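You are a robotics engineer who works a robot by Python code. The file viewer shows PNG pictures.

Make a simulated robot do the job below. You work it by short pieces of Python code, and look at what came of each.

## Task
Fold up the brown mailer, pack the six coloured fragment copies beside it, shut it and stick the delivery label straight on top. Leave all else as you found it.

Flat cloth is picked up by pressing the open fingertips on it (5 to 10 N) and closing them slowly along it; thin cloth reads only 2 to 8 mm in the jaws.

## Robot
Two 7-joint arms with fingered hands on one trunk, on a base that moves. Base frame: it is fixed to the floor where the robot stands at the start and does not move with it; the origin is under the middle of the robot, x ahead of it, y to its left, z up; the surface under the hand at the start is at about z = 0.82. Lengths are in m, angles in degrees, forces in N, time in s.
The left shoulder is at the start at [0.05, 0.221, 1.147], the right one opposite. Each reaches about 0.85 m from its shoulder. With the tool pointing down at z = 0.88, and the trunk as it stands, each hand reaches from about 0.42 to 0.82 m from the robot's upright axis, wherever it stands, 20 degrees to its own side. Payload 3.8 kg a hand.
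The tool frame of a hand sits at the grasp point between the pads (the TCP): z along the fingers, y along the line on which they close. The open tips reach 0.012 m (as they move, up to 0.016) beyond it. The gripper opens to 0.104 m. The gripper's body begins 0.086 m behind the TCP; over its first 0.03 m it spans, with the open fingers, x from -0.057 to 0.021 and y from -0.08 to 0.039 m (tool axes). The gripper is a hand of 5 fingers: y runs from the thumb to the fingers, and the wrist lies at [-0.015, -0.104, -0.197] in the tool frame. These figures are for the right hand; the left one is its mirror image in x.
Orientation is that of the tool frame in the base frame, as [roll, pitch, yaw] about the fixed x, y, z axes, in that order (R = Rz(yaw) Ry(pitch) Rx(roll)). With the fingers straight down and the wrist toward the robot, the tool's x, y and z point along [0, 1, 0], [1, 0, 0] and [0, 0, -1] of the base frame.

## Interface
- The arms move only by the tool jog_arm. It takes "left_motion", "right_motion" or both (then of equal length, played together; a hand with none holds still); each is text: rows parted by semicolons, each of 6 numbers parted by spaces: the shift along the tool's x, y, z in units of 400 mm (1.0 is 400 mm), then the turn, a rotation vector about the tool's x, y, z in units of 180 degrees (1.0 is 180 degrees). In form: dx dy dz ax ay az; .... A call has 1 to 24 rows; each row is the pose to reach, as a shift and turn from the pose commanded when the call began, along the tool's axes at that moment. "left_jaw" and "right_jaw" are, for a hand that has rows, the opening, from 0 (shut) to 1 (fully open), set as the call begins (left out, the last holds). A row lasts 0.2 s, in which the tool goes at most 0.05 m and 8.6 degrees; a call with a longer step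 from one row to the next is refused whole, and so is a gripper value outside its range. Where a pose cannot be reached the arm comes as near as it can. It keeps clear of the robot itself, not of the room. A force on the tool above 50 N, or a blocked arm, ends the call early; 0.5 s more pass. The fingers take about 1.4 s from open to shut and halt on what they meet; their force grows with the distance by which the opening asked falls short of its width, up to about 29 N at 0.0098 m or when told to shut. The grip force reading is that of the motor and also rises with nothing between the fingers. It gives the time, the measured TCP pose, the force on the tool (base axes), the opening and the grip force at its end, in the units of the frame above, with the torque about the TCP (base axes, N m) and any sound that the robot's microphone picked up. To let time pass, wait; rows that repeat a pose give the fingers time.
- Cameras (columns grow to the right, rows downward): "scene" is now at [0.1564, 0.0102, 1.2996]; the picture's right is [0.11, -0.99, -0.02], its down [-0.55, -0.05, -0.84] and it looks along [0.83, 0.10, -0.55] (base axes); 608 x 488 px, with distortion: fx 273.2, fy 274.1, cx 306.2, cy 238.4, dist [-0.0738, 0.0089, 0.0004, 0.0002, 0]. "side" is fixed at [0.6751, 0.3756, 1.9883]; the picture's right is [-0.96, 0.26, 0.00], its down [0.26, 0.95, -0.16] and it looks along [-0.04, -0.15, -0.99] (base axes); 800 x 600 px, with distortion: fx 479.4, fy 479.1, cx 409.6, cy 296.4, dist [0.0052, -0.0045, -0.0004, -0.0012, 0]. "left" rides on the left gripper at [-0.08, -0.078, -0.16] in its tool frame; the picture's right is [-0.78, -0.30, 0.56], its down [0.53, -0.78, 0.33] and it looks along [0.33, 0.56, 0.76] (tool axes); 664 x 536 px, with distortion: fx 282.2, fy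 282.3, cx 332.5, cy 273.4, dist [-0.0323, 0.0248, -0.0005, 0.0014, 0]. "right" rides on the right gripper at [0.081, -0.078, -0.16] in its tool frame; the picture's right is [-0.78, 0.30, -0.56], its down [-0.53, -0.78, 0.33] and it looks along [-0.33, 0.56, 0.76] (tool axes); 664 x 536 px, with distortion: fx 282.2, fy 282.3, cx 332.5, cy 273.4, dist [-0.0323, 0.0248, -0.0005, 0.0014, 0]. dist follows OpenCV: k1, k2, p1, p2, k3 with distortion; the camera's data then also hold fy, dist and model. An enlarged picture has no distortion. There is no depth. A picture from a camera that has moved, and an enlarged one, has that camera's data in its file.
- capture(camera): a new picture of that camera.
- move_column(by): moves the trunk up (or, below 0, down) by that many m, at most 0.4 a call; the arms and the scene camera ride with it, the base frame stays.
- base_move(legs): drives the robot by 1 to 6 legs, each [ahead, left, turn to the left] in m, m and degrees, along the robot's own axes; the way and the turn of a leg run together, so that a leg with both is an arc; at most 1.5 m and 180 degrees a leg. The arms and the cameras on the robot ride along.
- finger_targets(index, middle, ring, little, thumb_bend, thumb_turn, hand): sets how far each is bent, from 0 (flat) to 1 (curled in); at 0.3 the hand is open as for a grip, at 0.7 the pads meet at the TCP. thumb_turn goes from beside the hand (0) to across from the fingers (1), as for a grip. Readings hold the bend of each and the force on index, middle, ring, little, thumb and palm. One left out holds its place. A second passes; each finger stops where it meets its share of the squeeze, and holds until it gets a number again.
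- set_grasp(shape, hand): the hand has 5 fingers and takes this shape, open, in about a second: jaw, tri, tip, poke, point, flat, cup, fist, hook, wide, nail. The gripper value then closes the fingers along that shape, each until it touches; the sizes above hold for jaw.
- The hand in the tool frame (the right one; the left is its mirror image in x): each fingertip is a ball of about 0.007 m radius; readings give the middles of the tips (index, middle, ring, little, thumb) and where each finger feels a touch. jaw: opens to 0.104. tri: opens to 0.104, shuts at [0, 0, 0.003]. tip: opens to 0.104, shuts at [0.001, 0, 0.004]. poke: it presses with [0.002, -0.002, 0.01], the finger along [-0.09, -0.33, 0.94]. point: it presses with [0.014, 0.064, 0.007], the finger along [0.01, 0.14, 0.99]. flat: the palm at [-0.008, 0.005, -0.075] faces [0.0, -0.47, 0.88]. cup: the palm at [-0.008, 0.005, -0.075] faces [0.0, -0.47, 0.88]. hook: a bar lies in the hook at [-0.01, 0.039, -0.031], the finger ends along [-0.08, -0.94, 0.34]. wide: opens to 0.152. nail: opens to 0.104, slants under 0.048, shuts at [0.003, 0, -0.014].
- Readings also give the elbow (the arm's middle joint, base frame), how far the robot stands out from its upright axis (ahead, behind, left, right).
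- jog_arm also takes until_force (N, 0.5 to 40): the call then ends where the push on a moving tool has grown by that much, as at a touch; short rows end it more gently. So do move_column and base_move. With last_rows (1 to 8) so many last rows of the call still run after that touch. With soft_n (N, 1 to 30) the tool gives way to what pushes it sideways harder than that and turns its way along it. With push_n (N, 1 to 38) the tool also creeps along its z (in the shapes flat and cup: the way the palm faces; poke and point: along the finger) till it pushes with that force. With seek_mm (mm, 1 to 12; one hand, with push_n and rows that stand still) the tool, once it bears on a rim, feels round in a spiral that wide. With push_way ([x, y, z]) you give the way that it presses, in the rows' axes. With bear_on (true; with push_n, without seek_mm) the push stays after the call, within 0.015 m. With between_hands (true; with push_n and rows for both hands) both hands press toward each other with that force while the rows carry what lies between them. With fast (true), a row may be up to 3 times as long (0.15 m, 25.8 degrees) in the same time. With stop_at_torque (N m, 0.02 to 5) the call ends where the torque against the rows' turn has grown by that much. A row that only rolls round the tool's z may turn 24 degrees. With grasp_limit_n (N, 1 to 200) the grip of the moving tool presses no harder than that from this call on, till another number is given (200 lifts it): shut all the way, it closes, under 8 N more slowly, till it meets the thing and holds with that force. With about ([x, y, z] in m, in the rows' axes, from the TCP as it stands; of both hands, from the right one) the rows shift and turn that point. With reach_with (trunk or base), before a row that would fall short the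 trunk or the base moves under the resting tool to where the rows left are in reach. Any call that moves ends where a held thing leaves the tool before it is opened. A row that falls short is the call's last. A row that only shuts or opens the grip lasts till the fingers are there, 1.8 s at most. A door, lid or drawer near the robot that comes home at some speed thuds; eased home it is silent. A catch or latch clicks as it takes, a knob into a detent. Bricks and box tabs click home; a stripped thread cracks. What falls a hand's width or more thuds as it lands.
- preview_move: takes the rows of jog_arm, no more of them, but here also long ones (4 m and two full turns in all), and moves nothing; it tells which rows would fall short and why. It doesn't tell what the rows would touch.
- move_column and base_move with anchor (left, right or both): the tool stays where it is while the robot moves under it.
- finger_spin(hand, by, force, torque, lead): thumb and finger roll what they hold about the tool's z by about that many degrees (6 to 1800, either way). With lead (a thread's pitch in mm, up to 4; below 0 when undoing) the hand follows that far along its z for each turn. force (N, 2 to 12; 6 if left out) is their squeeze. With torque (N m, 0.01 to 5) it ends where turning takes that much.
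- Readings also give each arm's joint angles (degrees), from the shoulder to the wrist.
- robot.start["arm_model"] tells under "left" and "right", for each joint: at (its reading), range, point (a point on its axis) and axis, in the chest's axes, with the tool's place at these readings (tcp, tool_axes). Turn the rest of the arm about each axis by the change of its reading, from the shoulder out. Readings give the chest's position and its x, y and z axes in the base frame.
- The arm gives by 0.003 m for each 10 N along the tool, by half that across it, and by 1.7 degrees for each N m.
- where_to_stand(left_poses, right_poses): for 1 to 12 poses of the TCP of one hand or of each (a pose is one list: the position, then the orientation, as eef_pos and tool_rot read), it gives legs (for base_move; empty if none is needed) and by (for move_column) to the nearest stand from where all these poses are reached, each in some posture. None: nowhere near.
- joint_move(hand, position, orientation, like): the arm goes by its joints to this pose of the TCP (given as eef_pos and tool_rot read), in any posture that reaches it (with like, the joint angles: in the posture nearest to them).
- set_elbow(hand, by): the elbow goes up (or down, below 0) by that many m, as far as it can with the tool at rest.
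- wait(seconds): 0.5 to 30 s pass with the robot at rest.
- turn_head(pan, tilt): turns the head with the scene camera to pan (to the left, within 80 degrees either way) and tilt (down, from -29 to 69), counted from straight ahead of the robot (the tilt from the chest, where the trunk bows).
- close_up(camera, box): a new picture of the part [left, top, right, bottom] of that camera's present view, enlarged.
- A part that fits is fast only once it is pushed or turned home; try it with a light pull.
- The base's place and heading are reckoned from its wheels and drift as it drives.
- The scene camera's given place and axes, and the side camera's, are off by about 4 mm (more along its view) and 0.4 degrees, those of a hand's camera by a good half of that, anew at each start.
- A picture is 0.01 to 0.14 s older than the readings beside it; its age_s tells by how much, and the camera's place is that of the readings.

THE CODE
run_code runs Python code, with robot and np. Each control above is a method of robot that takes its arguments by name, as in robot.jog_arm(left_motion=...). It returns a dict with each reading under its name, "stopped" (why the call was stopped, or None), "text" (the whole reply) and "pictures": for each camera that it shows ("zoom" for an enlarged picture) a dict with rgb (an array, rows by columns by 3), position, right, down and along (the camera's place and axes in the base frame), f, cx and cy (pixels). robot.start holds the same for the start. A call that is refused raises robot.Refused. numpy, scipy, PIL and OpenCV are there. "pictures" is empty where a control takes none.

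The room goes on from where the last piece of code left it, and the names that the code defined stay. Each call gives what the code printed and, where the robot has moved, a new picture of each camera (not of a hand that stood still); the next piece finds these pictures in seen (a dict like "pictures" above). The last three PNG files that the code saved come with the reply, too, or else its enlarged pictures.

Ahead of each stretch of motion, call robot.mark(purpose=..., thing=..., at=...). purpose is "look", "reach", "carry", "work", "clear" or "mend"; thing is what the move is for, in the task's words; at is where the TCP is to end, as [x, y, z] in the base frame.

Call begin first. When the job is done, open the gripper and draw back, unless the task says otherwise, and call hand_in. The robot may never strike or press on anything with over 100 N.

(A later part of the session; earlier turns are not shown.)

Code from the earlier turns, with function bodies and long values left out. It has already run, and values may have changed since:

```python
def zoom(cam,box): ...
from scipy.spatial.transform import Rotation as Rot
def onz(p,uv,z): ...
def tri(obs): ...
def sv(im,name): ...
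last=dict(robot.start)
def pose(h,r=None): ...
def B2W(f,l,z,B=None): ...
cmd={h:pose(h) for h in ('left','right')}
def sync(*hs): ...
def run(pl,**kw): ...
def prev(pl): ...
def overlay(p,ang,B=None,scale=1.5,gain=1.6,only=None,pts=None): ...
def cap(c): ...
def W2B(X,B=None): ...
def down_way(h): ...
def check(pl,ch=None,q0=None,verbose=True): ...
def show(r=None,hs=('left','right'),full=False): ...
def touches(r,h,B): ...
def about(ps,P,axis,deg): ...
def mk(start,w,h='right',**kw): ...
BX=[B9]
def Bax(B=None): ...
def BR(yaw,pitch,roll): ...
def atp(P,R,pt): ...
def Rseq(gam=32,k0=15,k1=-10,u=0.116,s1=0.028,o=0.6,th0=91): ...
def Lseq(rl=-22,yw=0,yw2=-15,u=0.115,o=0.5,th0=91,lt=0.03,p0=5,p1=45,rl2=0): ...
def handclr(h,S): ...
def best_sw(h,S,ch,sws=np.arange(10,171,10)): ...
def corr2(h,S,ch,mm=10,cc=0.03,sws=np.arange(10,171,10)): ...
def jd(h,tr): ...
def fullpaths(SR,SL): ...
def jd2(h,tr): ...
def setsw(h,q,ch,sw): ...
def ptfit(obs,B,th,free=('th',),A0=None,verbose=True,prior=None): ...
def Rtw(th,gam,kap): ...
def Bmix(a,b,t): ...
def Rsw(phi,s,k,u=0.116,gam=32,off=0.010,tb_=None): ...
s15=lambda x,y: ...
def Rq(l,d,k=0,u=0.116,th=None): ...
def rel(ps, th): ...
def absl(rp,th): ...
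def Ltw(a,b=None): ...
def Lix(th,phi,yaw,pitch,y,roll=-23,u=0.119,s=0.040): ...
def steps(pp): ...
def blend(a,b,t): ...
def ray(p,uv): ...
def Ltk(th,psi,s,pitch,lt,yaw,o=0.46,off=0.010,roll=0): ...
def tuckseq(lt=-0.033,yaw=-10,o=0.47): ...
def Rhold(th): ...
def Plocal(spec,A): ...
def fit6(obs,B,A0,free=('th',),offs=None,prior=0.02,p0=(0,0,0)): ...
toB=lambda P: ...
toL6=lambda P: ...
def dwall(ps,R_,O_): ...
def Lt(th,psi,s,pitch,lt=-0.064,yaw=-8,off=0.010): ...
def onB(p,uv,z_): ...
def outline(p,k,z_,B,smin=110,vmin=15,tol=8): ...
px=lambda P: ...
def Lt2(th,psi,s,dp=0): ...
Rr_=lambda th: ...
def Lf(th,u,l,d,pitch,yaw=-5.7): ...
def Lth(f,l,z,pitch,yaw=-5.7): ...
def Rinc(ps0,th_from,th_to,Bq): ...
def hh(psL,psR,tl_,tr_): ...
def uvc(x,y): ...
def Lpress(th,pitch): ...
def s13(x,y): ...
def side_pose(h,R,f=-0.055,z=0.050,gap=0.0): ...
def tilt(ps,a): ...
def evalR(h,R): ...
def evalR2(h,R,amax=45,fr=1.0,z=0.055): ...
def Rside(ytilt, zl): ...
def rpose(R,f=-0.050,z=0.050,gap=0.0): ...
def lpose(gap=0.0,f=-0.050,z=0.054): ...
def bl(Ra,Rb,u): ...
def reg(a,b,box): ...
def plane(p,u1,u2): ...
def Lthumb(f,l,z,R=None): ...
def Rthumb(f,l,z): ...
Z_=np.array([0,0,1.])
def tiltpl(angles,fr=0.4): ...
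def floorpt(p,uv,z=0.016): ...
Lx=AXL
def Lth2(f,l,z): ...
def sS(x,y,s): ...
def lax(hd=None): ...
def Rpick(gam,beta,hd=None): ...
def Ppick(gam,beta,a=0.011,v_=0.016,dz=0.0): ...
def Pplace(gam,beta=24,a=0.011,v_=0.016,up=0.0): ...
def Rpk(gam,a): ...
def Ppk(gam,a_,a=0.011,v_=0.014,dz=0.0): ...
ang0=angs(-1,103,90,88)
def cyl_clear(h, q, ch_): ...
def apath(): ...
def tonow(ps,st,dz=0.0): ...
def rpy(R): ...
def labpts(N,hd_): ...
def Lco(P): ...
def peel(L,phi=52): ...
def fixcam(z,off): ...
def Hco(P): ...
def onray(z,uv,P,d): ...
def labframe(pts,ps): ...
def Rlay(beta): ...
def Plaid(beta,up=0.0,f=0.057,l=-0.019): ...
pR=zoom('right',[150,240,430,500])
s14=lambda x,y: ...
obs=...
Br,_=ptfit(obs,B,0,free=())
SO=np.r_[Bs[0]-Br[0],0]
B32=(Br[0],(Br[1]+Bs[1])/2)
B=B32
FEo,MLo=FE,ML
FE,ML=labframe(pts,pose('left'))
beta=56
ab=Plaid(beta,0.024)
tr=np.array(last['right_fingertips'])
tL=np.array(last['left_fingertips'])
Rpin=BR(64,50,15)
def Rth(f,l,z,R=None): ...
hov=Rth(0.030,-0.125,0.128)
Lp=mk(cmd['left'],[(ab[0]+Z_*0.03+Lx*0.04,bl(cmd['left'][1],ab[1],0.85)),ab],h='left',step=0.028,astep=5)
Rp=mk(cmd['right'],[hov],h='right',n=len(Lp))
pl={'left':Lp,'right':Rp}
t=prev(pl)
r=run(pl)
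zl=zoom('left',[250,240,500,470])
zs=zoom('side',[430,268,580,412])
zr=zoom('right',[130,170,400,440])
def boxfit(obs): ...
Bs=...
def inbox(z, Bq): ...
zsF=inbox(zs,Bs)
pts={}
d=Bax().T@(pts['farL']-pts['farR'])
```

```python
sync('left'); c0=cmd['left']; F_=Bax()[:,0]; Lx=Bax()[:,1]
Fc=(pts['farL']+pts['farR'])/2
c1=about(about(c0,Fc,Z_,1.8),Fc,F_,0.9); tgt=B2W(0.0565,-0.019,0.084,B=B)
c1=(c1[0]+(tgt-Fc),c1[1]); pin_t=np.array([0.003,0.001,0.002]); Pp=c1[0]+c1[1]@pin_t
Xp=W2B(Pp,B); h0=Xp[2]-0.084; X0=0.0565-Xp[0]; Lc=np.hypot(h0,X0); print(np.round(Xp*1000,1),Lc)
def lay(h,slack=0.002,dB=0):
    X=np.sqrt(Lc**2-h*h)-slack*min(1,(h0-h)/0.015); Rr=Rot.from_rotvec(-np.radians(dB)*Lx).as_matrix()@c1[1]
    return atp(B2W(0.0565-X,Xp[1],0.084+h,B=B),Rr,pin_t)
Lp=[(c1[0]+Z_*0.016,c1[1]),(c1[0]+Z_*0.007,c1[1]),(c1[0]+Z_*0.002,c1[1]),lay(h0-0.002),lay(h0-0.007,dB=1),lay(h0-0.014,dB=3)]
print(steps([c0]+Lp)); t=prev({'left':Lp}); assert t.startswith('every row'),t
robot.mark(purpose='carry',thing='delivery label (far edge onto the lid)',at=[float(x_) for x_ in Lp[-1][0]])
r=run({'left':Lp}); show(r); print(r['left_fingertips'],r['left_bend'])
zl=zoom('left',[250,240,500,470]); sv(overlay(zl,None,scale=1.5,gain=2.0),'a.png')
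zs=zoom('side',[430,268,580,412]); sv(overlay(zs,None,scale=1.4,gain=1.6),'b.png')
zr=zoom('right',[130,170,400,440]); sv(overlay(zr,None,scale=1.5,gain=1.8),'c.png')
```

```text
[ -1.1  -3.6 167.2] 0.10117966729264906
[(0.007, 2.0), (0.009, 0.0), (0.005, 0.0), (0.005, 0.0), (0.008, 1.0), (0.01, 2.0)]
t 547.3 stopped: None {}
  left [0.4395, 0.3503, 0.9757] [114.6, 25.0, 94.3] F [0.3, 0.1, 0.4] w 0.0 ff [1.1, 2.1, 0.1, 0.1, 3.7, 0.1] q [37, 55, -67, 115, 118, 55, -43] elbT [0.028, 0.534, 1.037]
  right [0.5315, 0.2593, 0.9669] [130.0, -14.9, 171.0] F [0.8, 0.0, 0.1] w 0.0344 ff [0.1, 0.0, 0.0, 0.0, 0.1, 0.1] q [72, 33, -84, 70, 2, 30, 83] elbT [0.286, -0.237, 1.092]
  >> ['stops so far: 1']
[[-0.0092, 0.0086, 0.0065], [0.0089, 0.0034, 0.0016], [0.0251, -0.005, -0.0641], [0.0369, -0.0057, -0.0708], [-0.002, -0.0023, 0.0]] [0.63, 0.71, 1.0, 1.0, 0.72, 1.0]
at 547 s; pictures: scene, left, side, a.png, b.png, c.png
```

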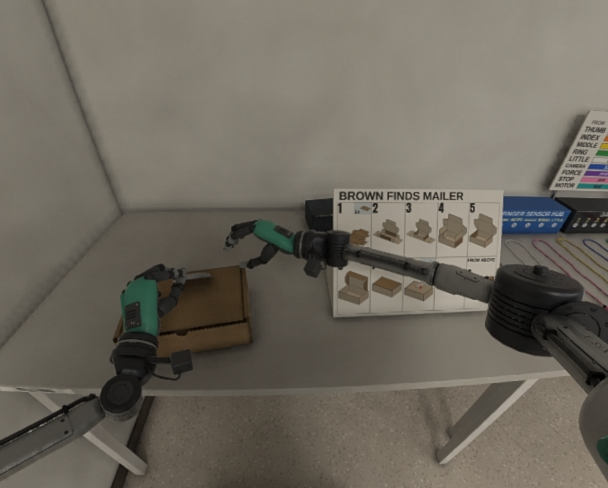

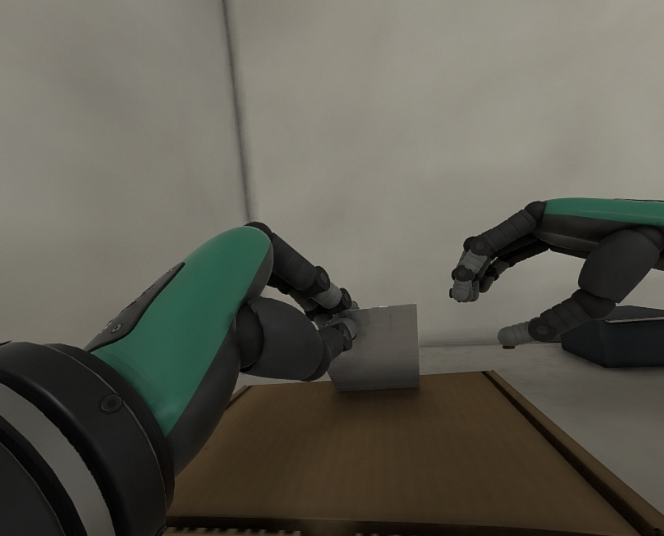

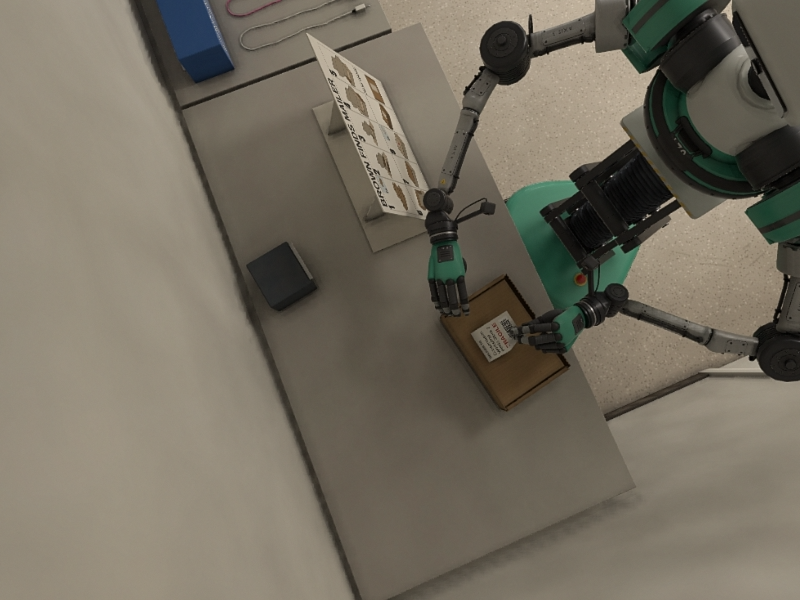

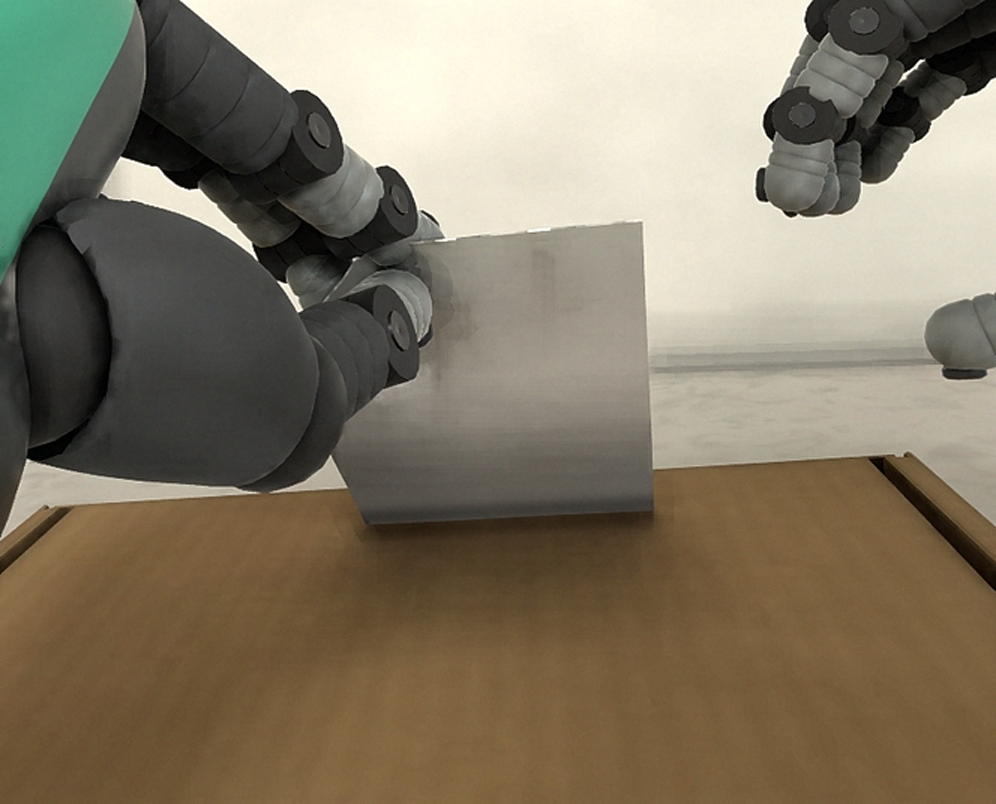

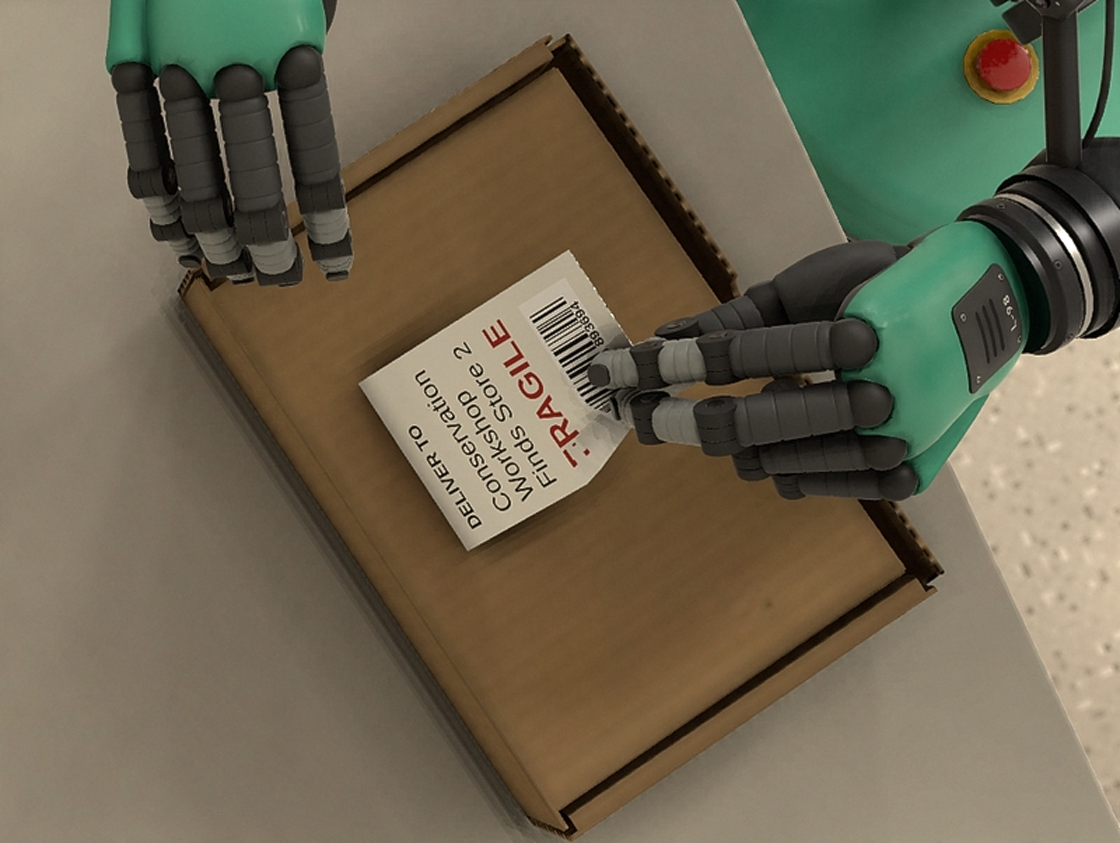

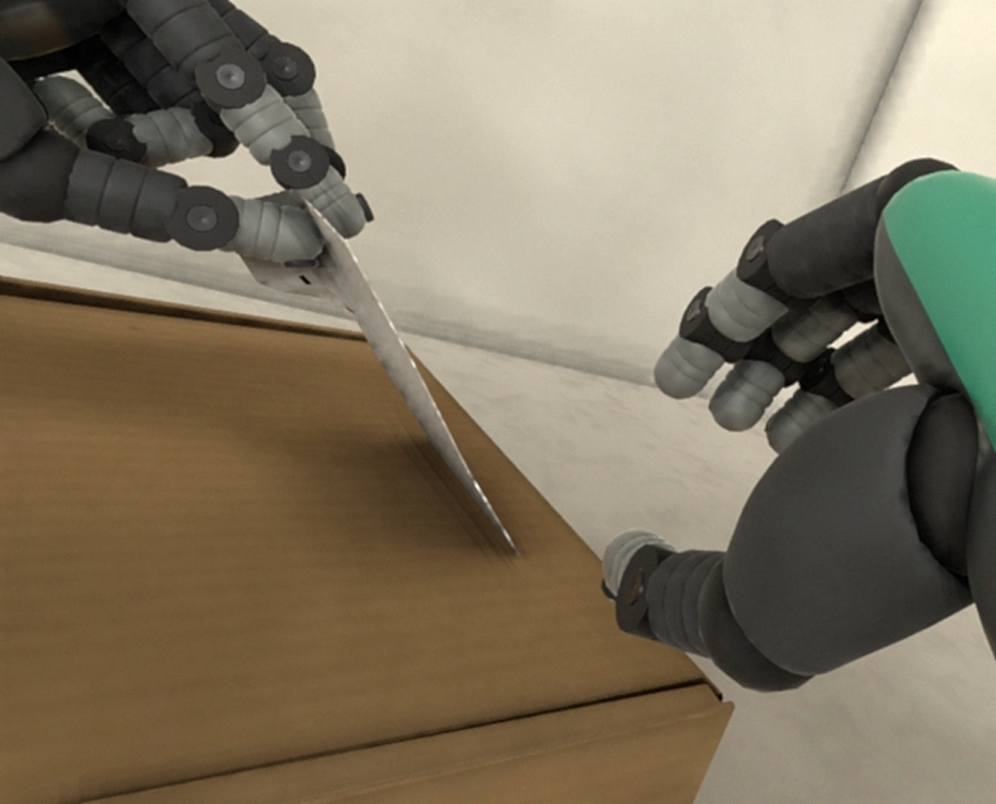

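```python
zsF=inbox(zs,Bs)
for nm,b in (('farR',(358,385)),('farL',(468,551))): print(nm,np.round(W2B(onz(zsF,np.array([s14(*b)]),0.82+0.0845)[0],B)*1000,1))
Lp=[lay(h0-0.021,dB=4.5),lay(h0-0.029,0.0025,dB=6),lay(h0-0.037,0.003,dB=7.5),lay(h0-0.042,0.003,dB=8.5),lay(h0-0.044,0.003,dB=9)]
Rpin=BR(62,41,12); hov2=Rth(0.046,-0.022,0.112)
Rp=mk(cmd['right'],[Rth(0.046,-0.075,0.122,bl(cmd['right'][1],Rpin,0.6)),hov2],h='right',n=5)
pl={'left':Lp,'right':Rp}; print(steps([cmd['left']]+Lp),steps([cmd['right']]+Rp)); check(pl)
print([hh(a,b,tL,tr) for a,b in zip(Lp,Rp)]); handclr('left',[dict(ps=Lp[-1],A=ang0,o=0.0)]); handclr('right',[dict(ps=a,A=ang0,o=0.34) for a in (Rp[0],Rp[1],hov2,Rth(0.046,-0.022,0.093))])
t=prev(pl); assert t.startswith('every row'),t
robot.mark(purpose='carry',thing='delivery label (roll it down on the lid)',at=[float(x_) for x_ in Lp[-1][0]])
r=run(pl); show(r)
zl=zoom('left',[250,240,500,470]); sv(overlay(zl,None,scale=1.5,gain=2.0),'a.png')
zs=zoom('side',[430,268,580,412]); sv(overlay(zs,None,scale=1.4,gain=1.6),'b.png')
zr=zoom('right',[100,200,400,480]); sv(overlay(zr,None,scale=1.5,gain=1.8),'c.png')
```

```text
farR [ 57.2 -56.1  84.5]
farL [57.6 19.6 84.5]
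[(0.009, 1.5), (0.01, 1.5), (0.009, 1.5), (0.006, 1.0), (0.002, 0.5)] [(0.014, 1.4), (0.028, 2.8), (0.028, 2.4), (0.028, 1.8), (0.014, 0.9)]
5 rows {'ik_left': (-0.0, 4, 0.0), 'lim_left': (29.919, 0), 'ik_right': (-0.0, 4, 0.0), 'lim_right': (37.813, 4), 'wall': (0.159, 0, 'left', 'elbow'), 'backwall': (0.386, 2, 'right', 'f3'), 'card': (0.028, 0, 'right', 'j6'), 'table': (0.057, 4, 'left', 'j6'), 'hands': (0.058, 4, 'f0', 'thumb')} {'left': [33, 52, -70, 109, 103, 61, -34], 'right': [80, 15, -94, 57, -2, 21, 91]}
[(84, 'f0', 'f0'), (78, 'f0', 'f0'), (76, 'f0', 'thumb'), (64, 'f0', 'thumb'), (56, 'f0', 'thumb')]
   [0.463 0.288 0.944] wr [0.24 0.31 0.9 ] {'lid': (15, 'thumb'), 'tuck': (15, 'thumb'), 'F': (16, 'thumb')}
   [0.559 0.207 0.967] wr [ 0.52 -0.01  1.01] {'env': (33, 'wrist')}
   [0.563 0.234 0.963] wr [0.53 0.02 1.02] {'lid': (32, 'thumb')}
   [0.555 0.301 0.95 ] wr [0.52 0.09 1.03] {'lid': (20, 'thumb')}
   [0.555 0.301 0.931] wr [0.52 0.09 1.01] {'lid': (1, 'thumb'), 'Bk': (31, 'f1')}
t 548.7 stopped: None {}
  left [0.4219, 0.3428, 0.944] [108.1, 23.7, 91.6] F [-0.7, -0.1, -0.2] w 0.0 ff [1.2, 2.0, 0.0, 0.0, 3.6, 0.0] q [34, 53, -71, 109, 103, 61, -33] elbT [0.021, 0.522, 1.022]
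  right [0.5157, 0.3662, 0.9492] [138.8, -12.2, 168.8] F [0.7, -0.8, 0.3] w 0.0344 ff [0.0, 0.0, 0.1, 0.0, 0.1, 0.0] q [80, 15, -94, 57, -2, 21, 91] elbT [0.311, -0.143, 1.117]
  >> ['stops so far: 1']
at 549 s; pictures: scene, right, left, side, a.png, b.png, c.png
```

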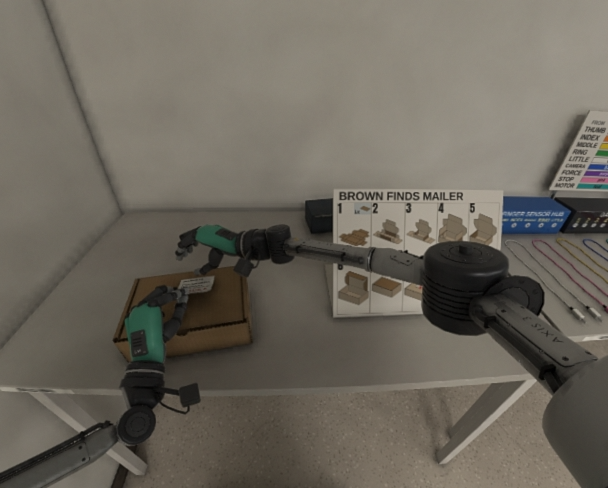

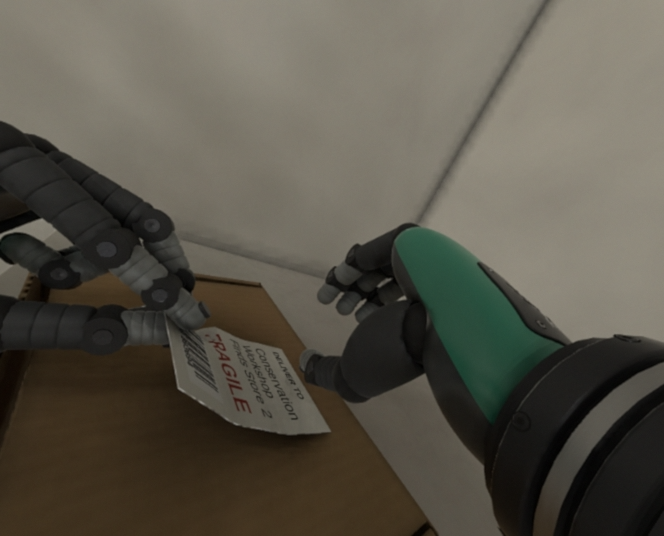

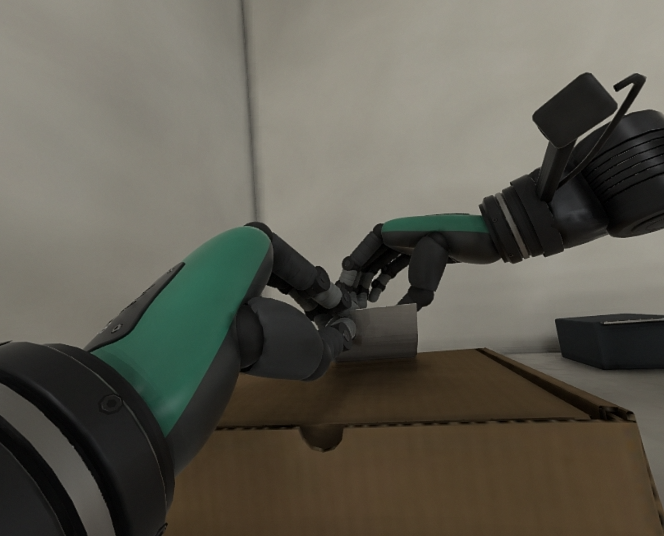

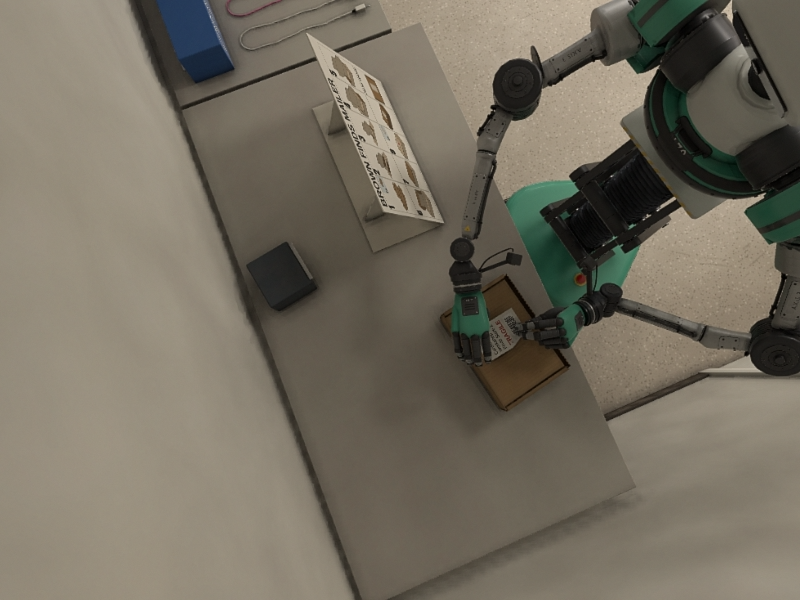

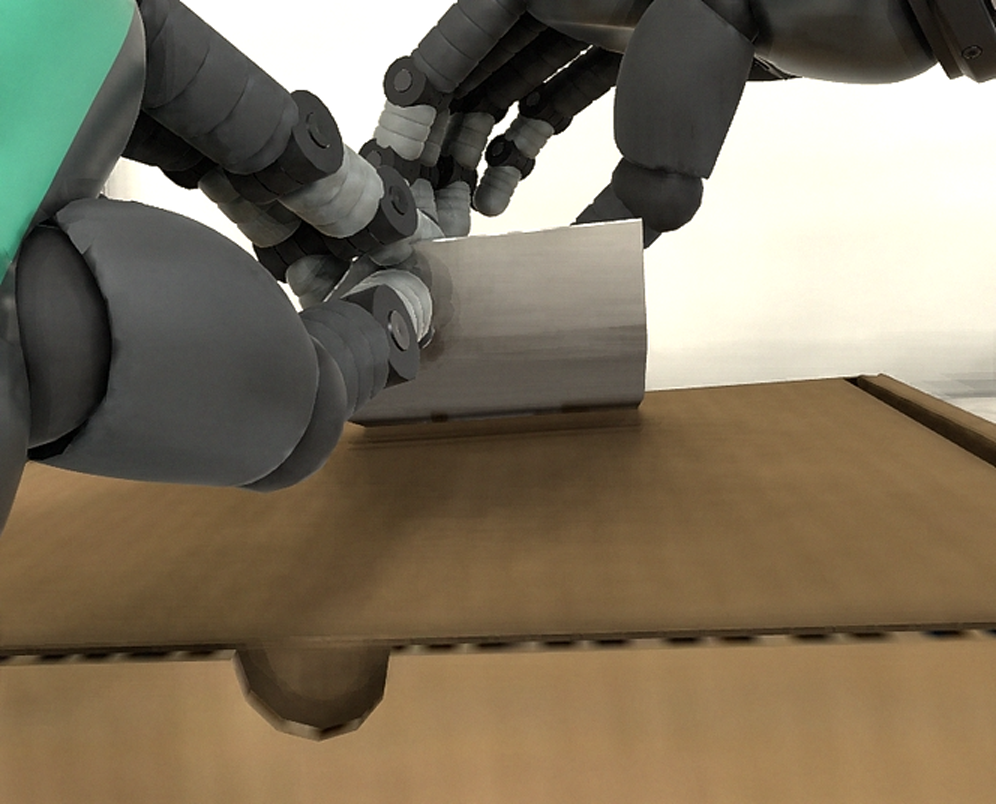

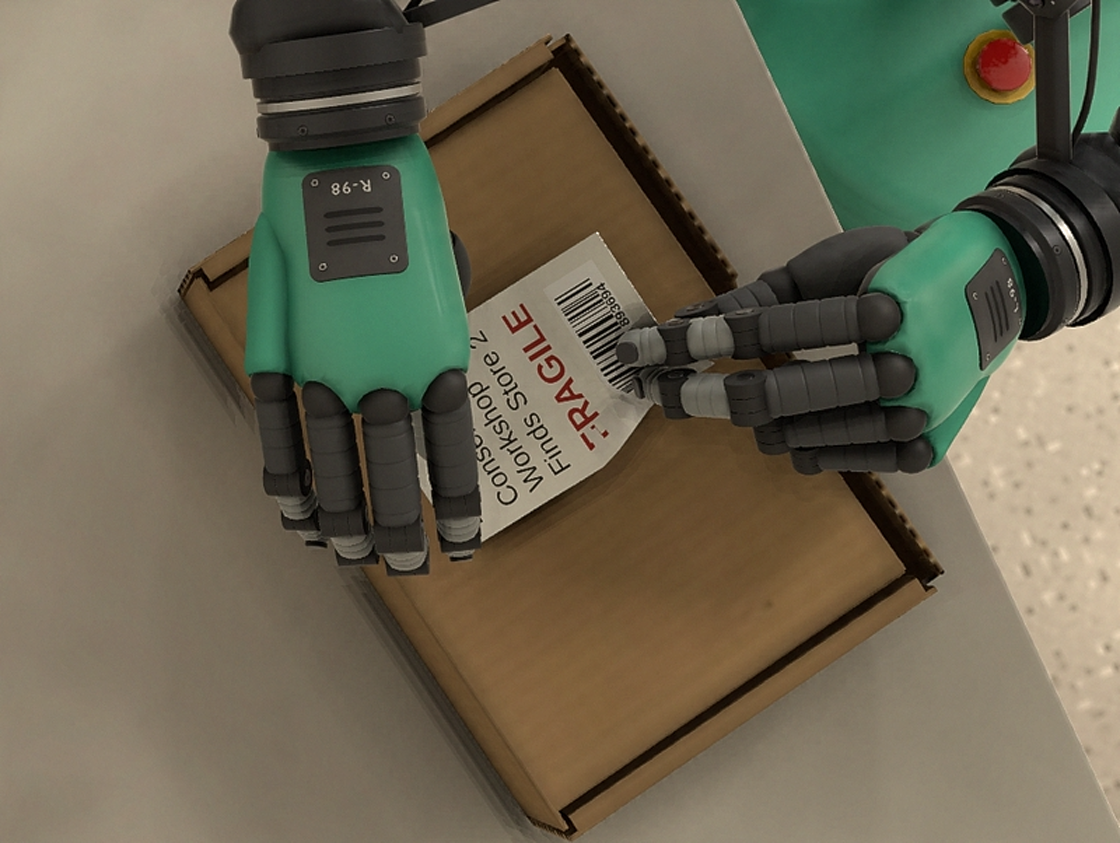

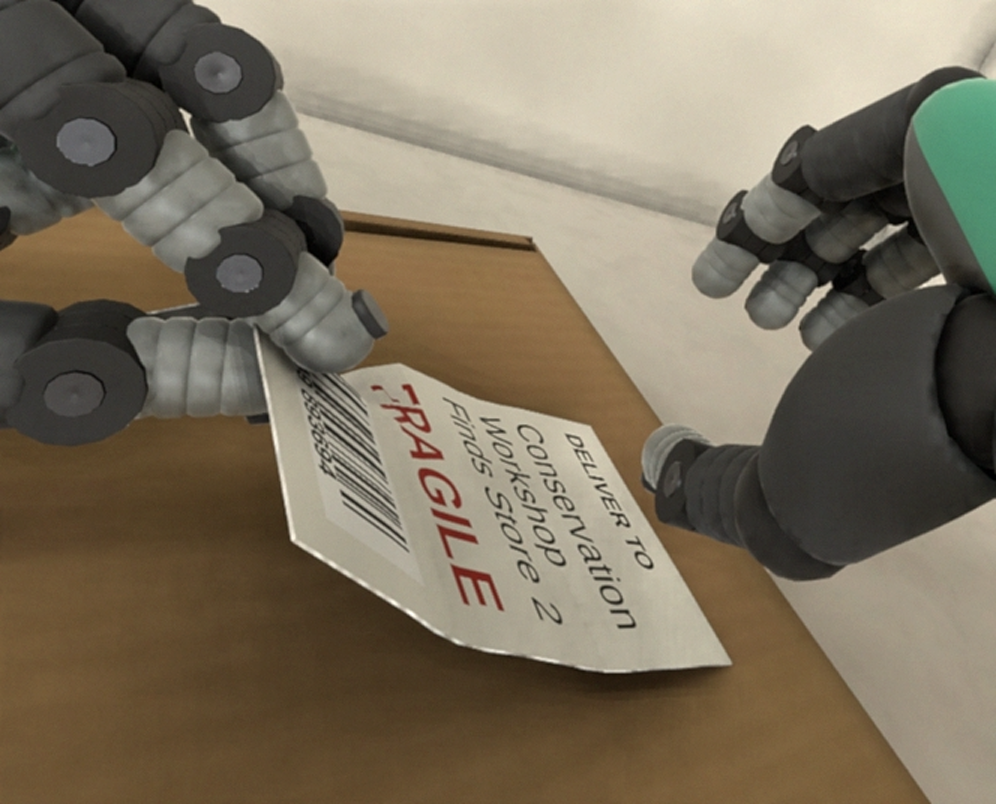

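```python
Q_=W2B(onz(zr,np.array([s15(731,664),s15(589,425),s15(533,238),s15(930,803)]),0.82+0.0845),B)*1000; print(np.round(Q_,1))
print('label',np.degrees(np.arctan2(Q_[0,0]-Q_[1,0],Q_[1,1]-Q_[0,1])),'hinge',np.degrees(np.arctan2(Q_[3,0]-Q_[2,0],Q_[2,1]-Q_[3,1])))
sync('right'); tr=np.array(last['right_fingertips']); ctr=(Q_[0]+Q_[1])/2000
pin=Rth(ctr[0]-0.017,ctr[1],0.0965)
Rp=mk(cmd['right'],[pin],h='right',n=3)+[pin]*5
robot.mark(purpose='work',thing='delivery label (press its far end on)',at=[float(x_) for x_ in pin[0]])
r=run({'right':Rp[:3]}); r=run({'right':[cmd['right']]*5},push_n=5,push_way=down_way('right'),bear_on=True); show(r); touches(r,'right',B)
zl=zoom('left',[250,240,500,470]); sv(overlay(zl,None,scale=1.5,gain=2.0),'a.png')
zr=zoom('right',[100,200,400,480]); sv(overlay(zr,None,scale=1.5,gain=1.8),'c.png')
```

```text
[[ 53.5 -58.5  84.5]
 [ 55.3  15.6  84.5]
 [ 82.4 120.7  84.5]
 [ 79.4 -97.3  84.5]]
label -1.3705304402222802 hinge -0.7759834615463149
t 551.2 stopped: None {}
  left [0.422, 0.343, 0.9441] [108.2, 23.9, 91.7] F [0.5, 0.4, -1.1] w 0.0 ff [1.2, 2.4, 0.1, 0.1, 3.6, 0.1] q [34, 53, -71, 109, 103, 61, -33] elbT [0.021, 0.522, 1.022]
  right [0.5051, 0.3649, 0.9283] [139.3, -11.6, 169.4] F [-0.7, -1.7, 3.5] w 0.0328 ff [0.0, 0.0, 0.0, 0.1, 4.0, 0.0] q [77, 15, -93, 58, -3, 20, 88] elbT [0.304, -0.145, 1.1]
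  >> ['stops so far: 1']
  touch right 4 [ 0.0423 -0.0194  0.0836] 4.0
at 551 s; pictures: scene, right, side, a.png, c.png
```

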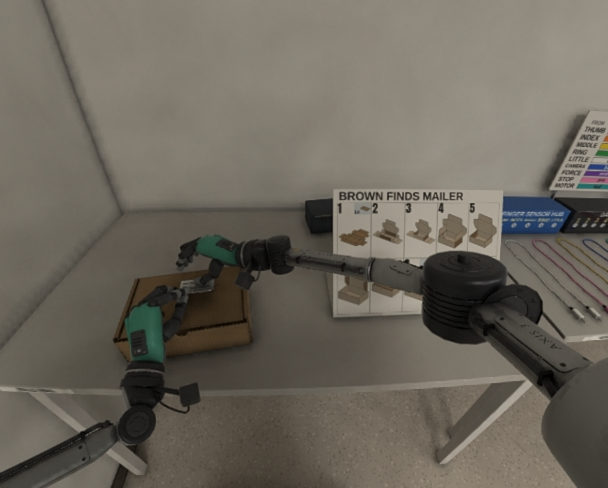

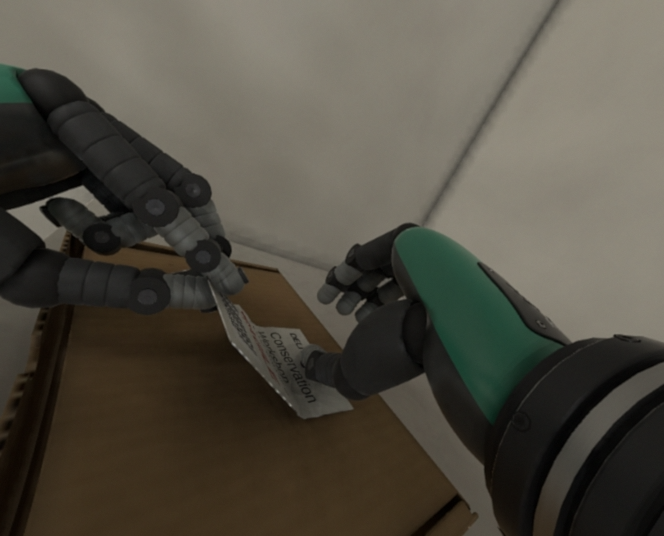

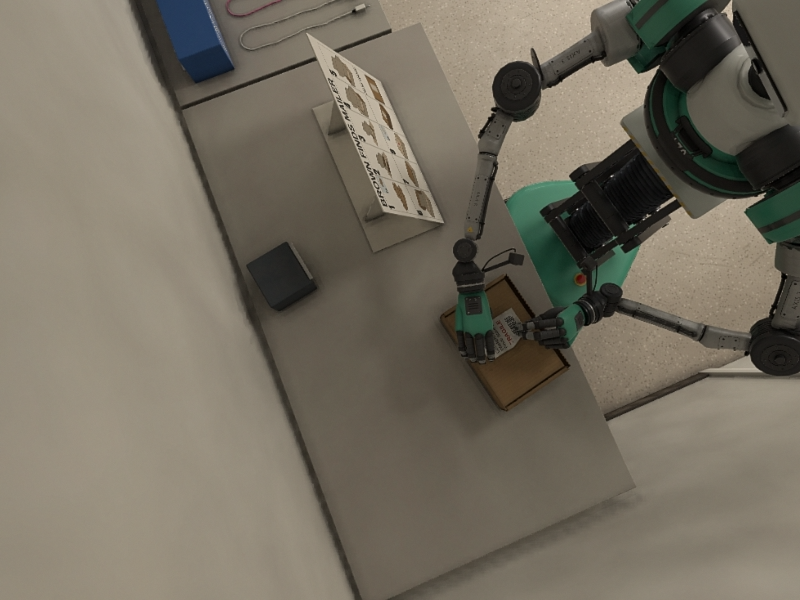

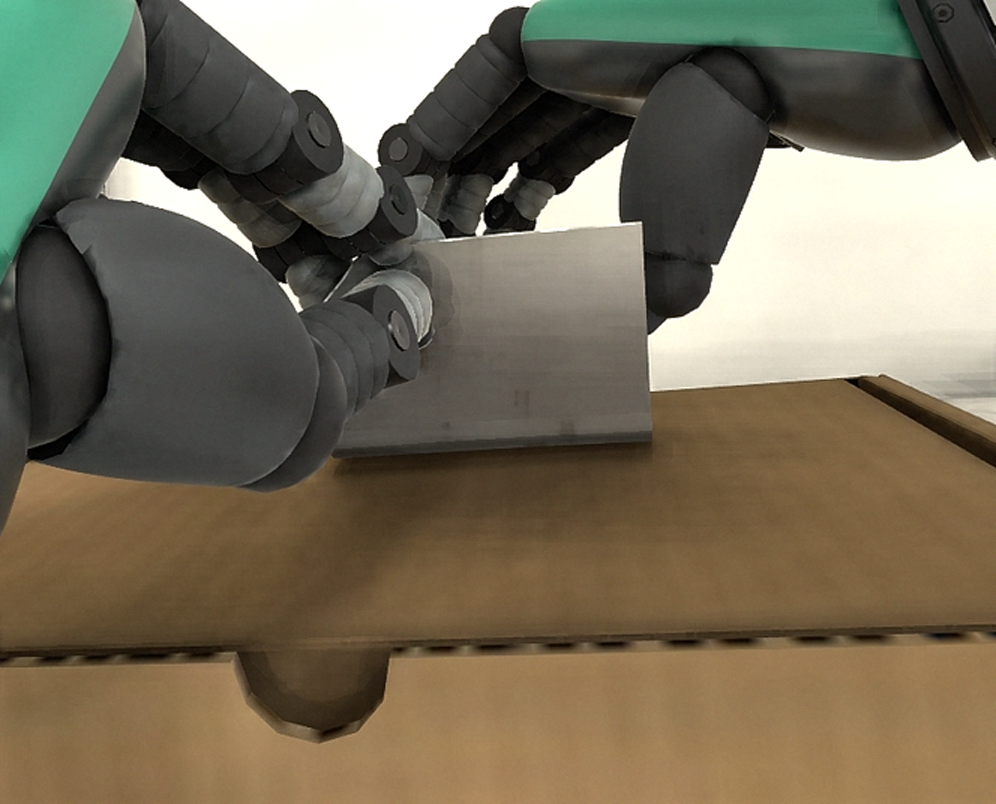

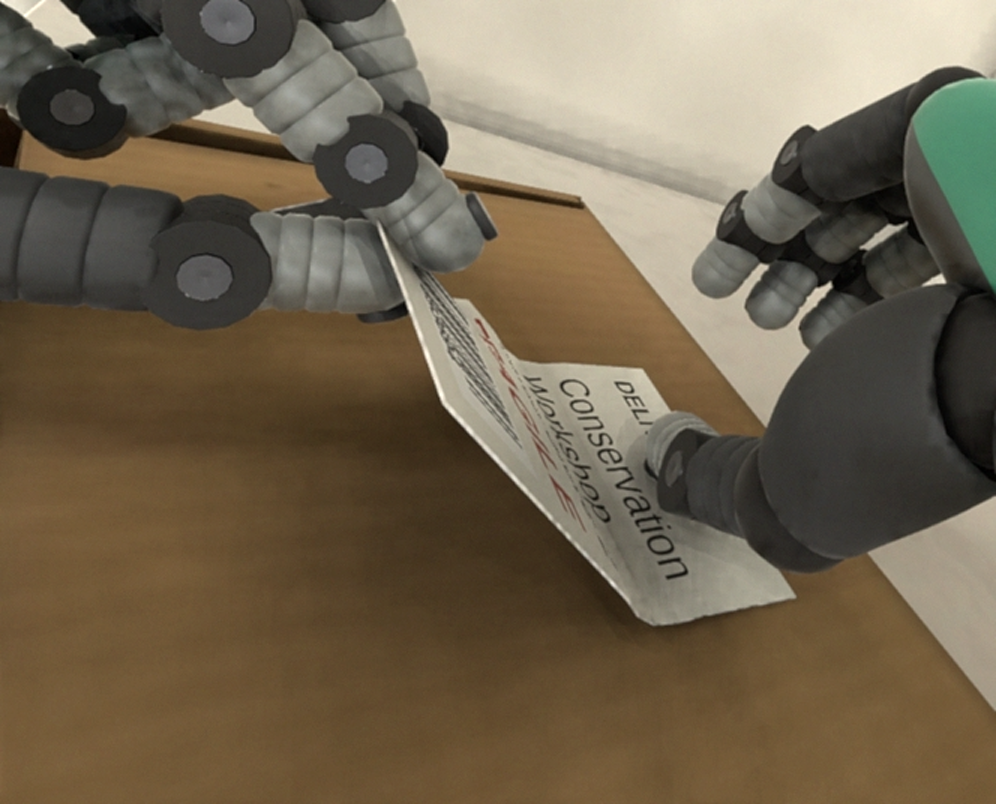

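```python
Q_=W2B(onz(zr,np.array([s15(795,598),s15(641,368),s15(580,197),s15(996,712)]),0.82+0.0845),B)*1000; print(np.round(Q_,1))
print('label',np.degrees(np.arctan2(Q_[0,0]-Q_[1,0],Q_[1,1]-Q_[0,1])),'hinge',np.degrees(np.arctan2(Q_[3,0]-Q_[2,0],Q_[2,1]-Q_[3,1])))
sync('left'); c0=cmd['left']
Lp=[(c0[0]-F_*a+Z_*b+Lx*c,c0[1]) for a,b,c in ((0.001,0,0),(0.003,0.001,0),(0.009,0.003,0),(0.020,0.004,0),(0.034,0.005,0),(0.048,0.008,0.002),(0.056,0.014,0.004))]
handclr('left',[dict(ps=a,A=ang0,o=o) for a,o in zip(Lp,(0.1,0.22,0.25,0.25,0.25,0.25,0.25))]); check({'left':Lp})
t=prev({'left':Lp}); assert t.startswith('every row'),t
robot.mark(purpose='clear',thing='delivery label',at=[float(x_) for x_ in Lp[-1][0]])
r=run({'left':Lp},left_jaw=0.25); show(r); touches(r,'left',B); touches(r,'right',B); print(r['left_fingertips'],r['left_shape'])
zl=zoom('left',[280,240,530,470]); sv(overlay(zl,None,scale=1.5,gain=2.0),'a.png')
zs=zoom('side',[430,268,580,412]); sv(overlay(zs,None,scale=1.4,gain=1.6),'b.png')
zr=zoom('right',[100,220,400,500]); sv(overlay(zr,None,scale=1.5,gain=1.8),'c.png')
```

```text
[[ 49.  -58.1  84.5]
 [ 51.7  16.9  84.5]
 [ 81.9 122.   84.5]
 [ 80.1 -92.6  84.5]]
label -2.0842479708094785 hinge -0.4820940101101025
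   [0.461 0.287 0.944] wr [0.24 0.31 0.9 ] {'F': (10, 'thumb'), 'lid': (12, 'thumb'), 'tuck': (12, 'thumb')}
   [0.459 0.287 0.945] wr [0.24 0.31 0.9 ] {'F': (6, 'thumb'), 'lid': (11, 'thumb'), 'tuck': (11, 'thumb')}
   [0.453 0.286 0.947] wr [0.23 0.31 0.91] {'F': (8, 'thumb'), 'lid': (14, 'thumb'), 'tuck': (14, 'thumb')}
   [0.442 0.284 0.948] wr [0.22 0.3  0.91] {'F': (13, 'thumb'), 'lid': (16, 'thumb'), 'tuck': (16, 'thumb')}
   [0.428 0.282 0.949] wr [0.21 0.3  0.91] {'F': (16, 'thumb'), 'lid': (20, 'thumb'), 'tuck': (20, 'thumb')}
   [0.414 0.281 0.952] wr [0.19 0.3  0.91] {'F': (22, 'thumb'), 'lid': (26, 'thumb'), 'tuck': (26, 'thumb')}
   [0.406 0.282 0.958] wr [0.19 0.3  0.92] {'F': (29, 'thumb')}
7 rows {'ik_left': (-0.0, 6, 0.0), 'lim_left': (23.355, 6), 'wall': (0.149, 6, 'left', 'elbow'), 'backwall': (0.405, 0, 'right', 'f3'), 'card': (0.086, 0, 'right', 'j6'), 'table': (0.059, 0, 'left', 'j6'), 'hands': (0.054, 0, 'f0', 'thenar')} {'left': [29, 59, -72, 121, 102, 66, -36]}
t 553.3 stopped: None {}
  left [0.3668, 0.3308, 0.9579] [108.0, 23.8, 91.7] F [-0.1, 0.5, 0.5] w 0.0285 ff [0.1, 0.0, 0.0, 0.0, 0.5, 0.0] q [28, 59, -71, 121, 102, 66, -36] elbT [-0.007, 0.543, 1.038]
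  right [0.5037, 0.3655, 0.9303] [139.2, -11.7, 169.5] F [-1.4, 0.7, 6.3] w 0.0336 ff [0.0, 0.1, 0.0, 0.0, 5.3, 0.0] q [77, 15, -93, 58, -3, 20, 88] elbT [0.303, -0.147, 1.101]
  >> ['stops so far: 1']
  touch left 4 [-0.0997 -0.0039  0.1208] 0.5
  touch right 4 [ 0.0422 -0.0197  0.0833] 5.3
[[-0.0079, 0.0202, 0.0041], [0.0088, 0.0194, 0.0033], [0.0246, -0.0071, -0.0548], [0.0357, -0.0079, -0.0623], [-0.0002, -0.0239, 0.0037]] tri
at 553 s; pictures: scene, left, side, a.png, b.png, c.png
```

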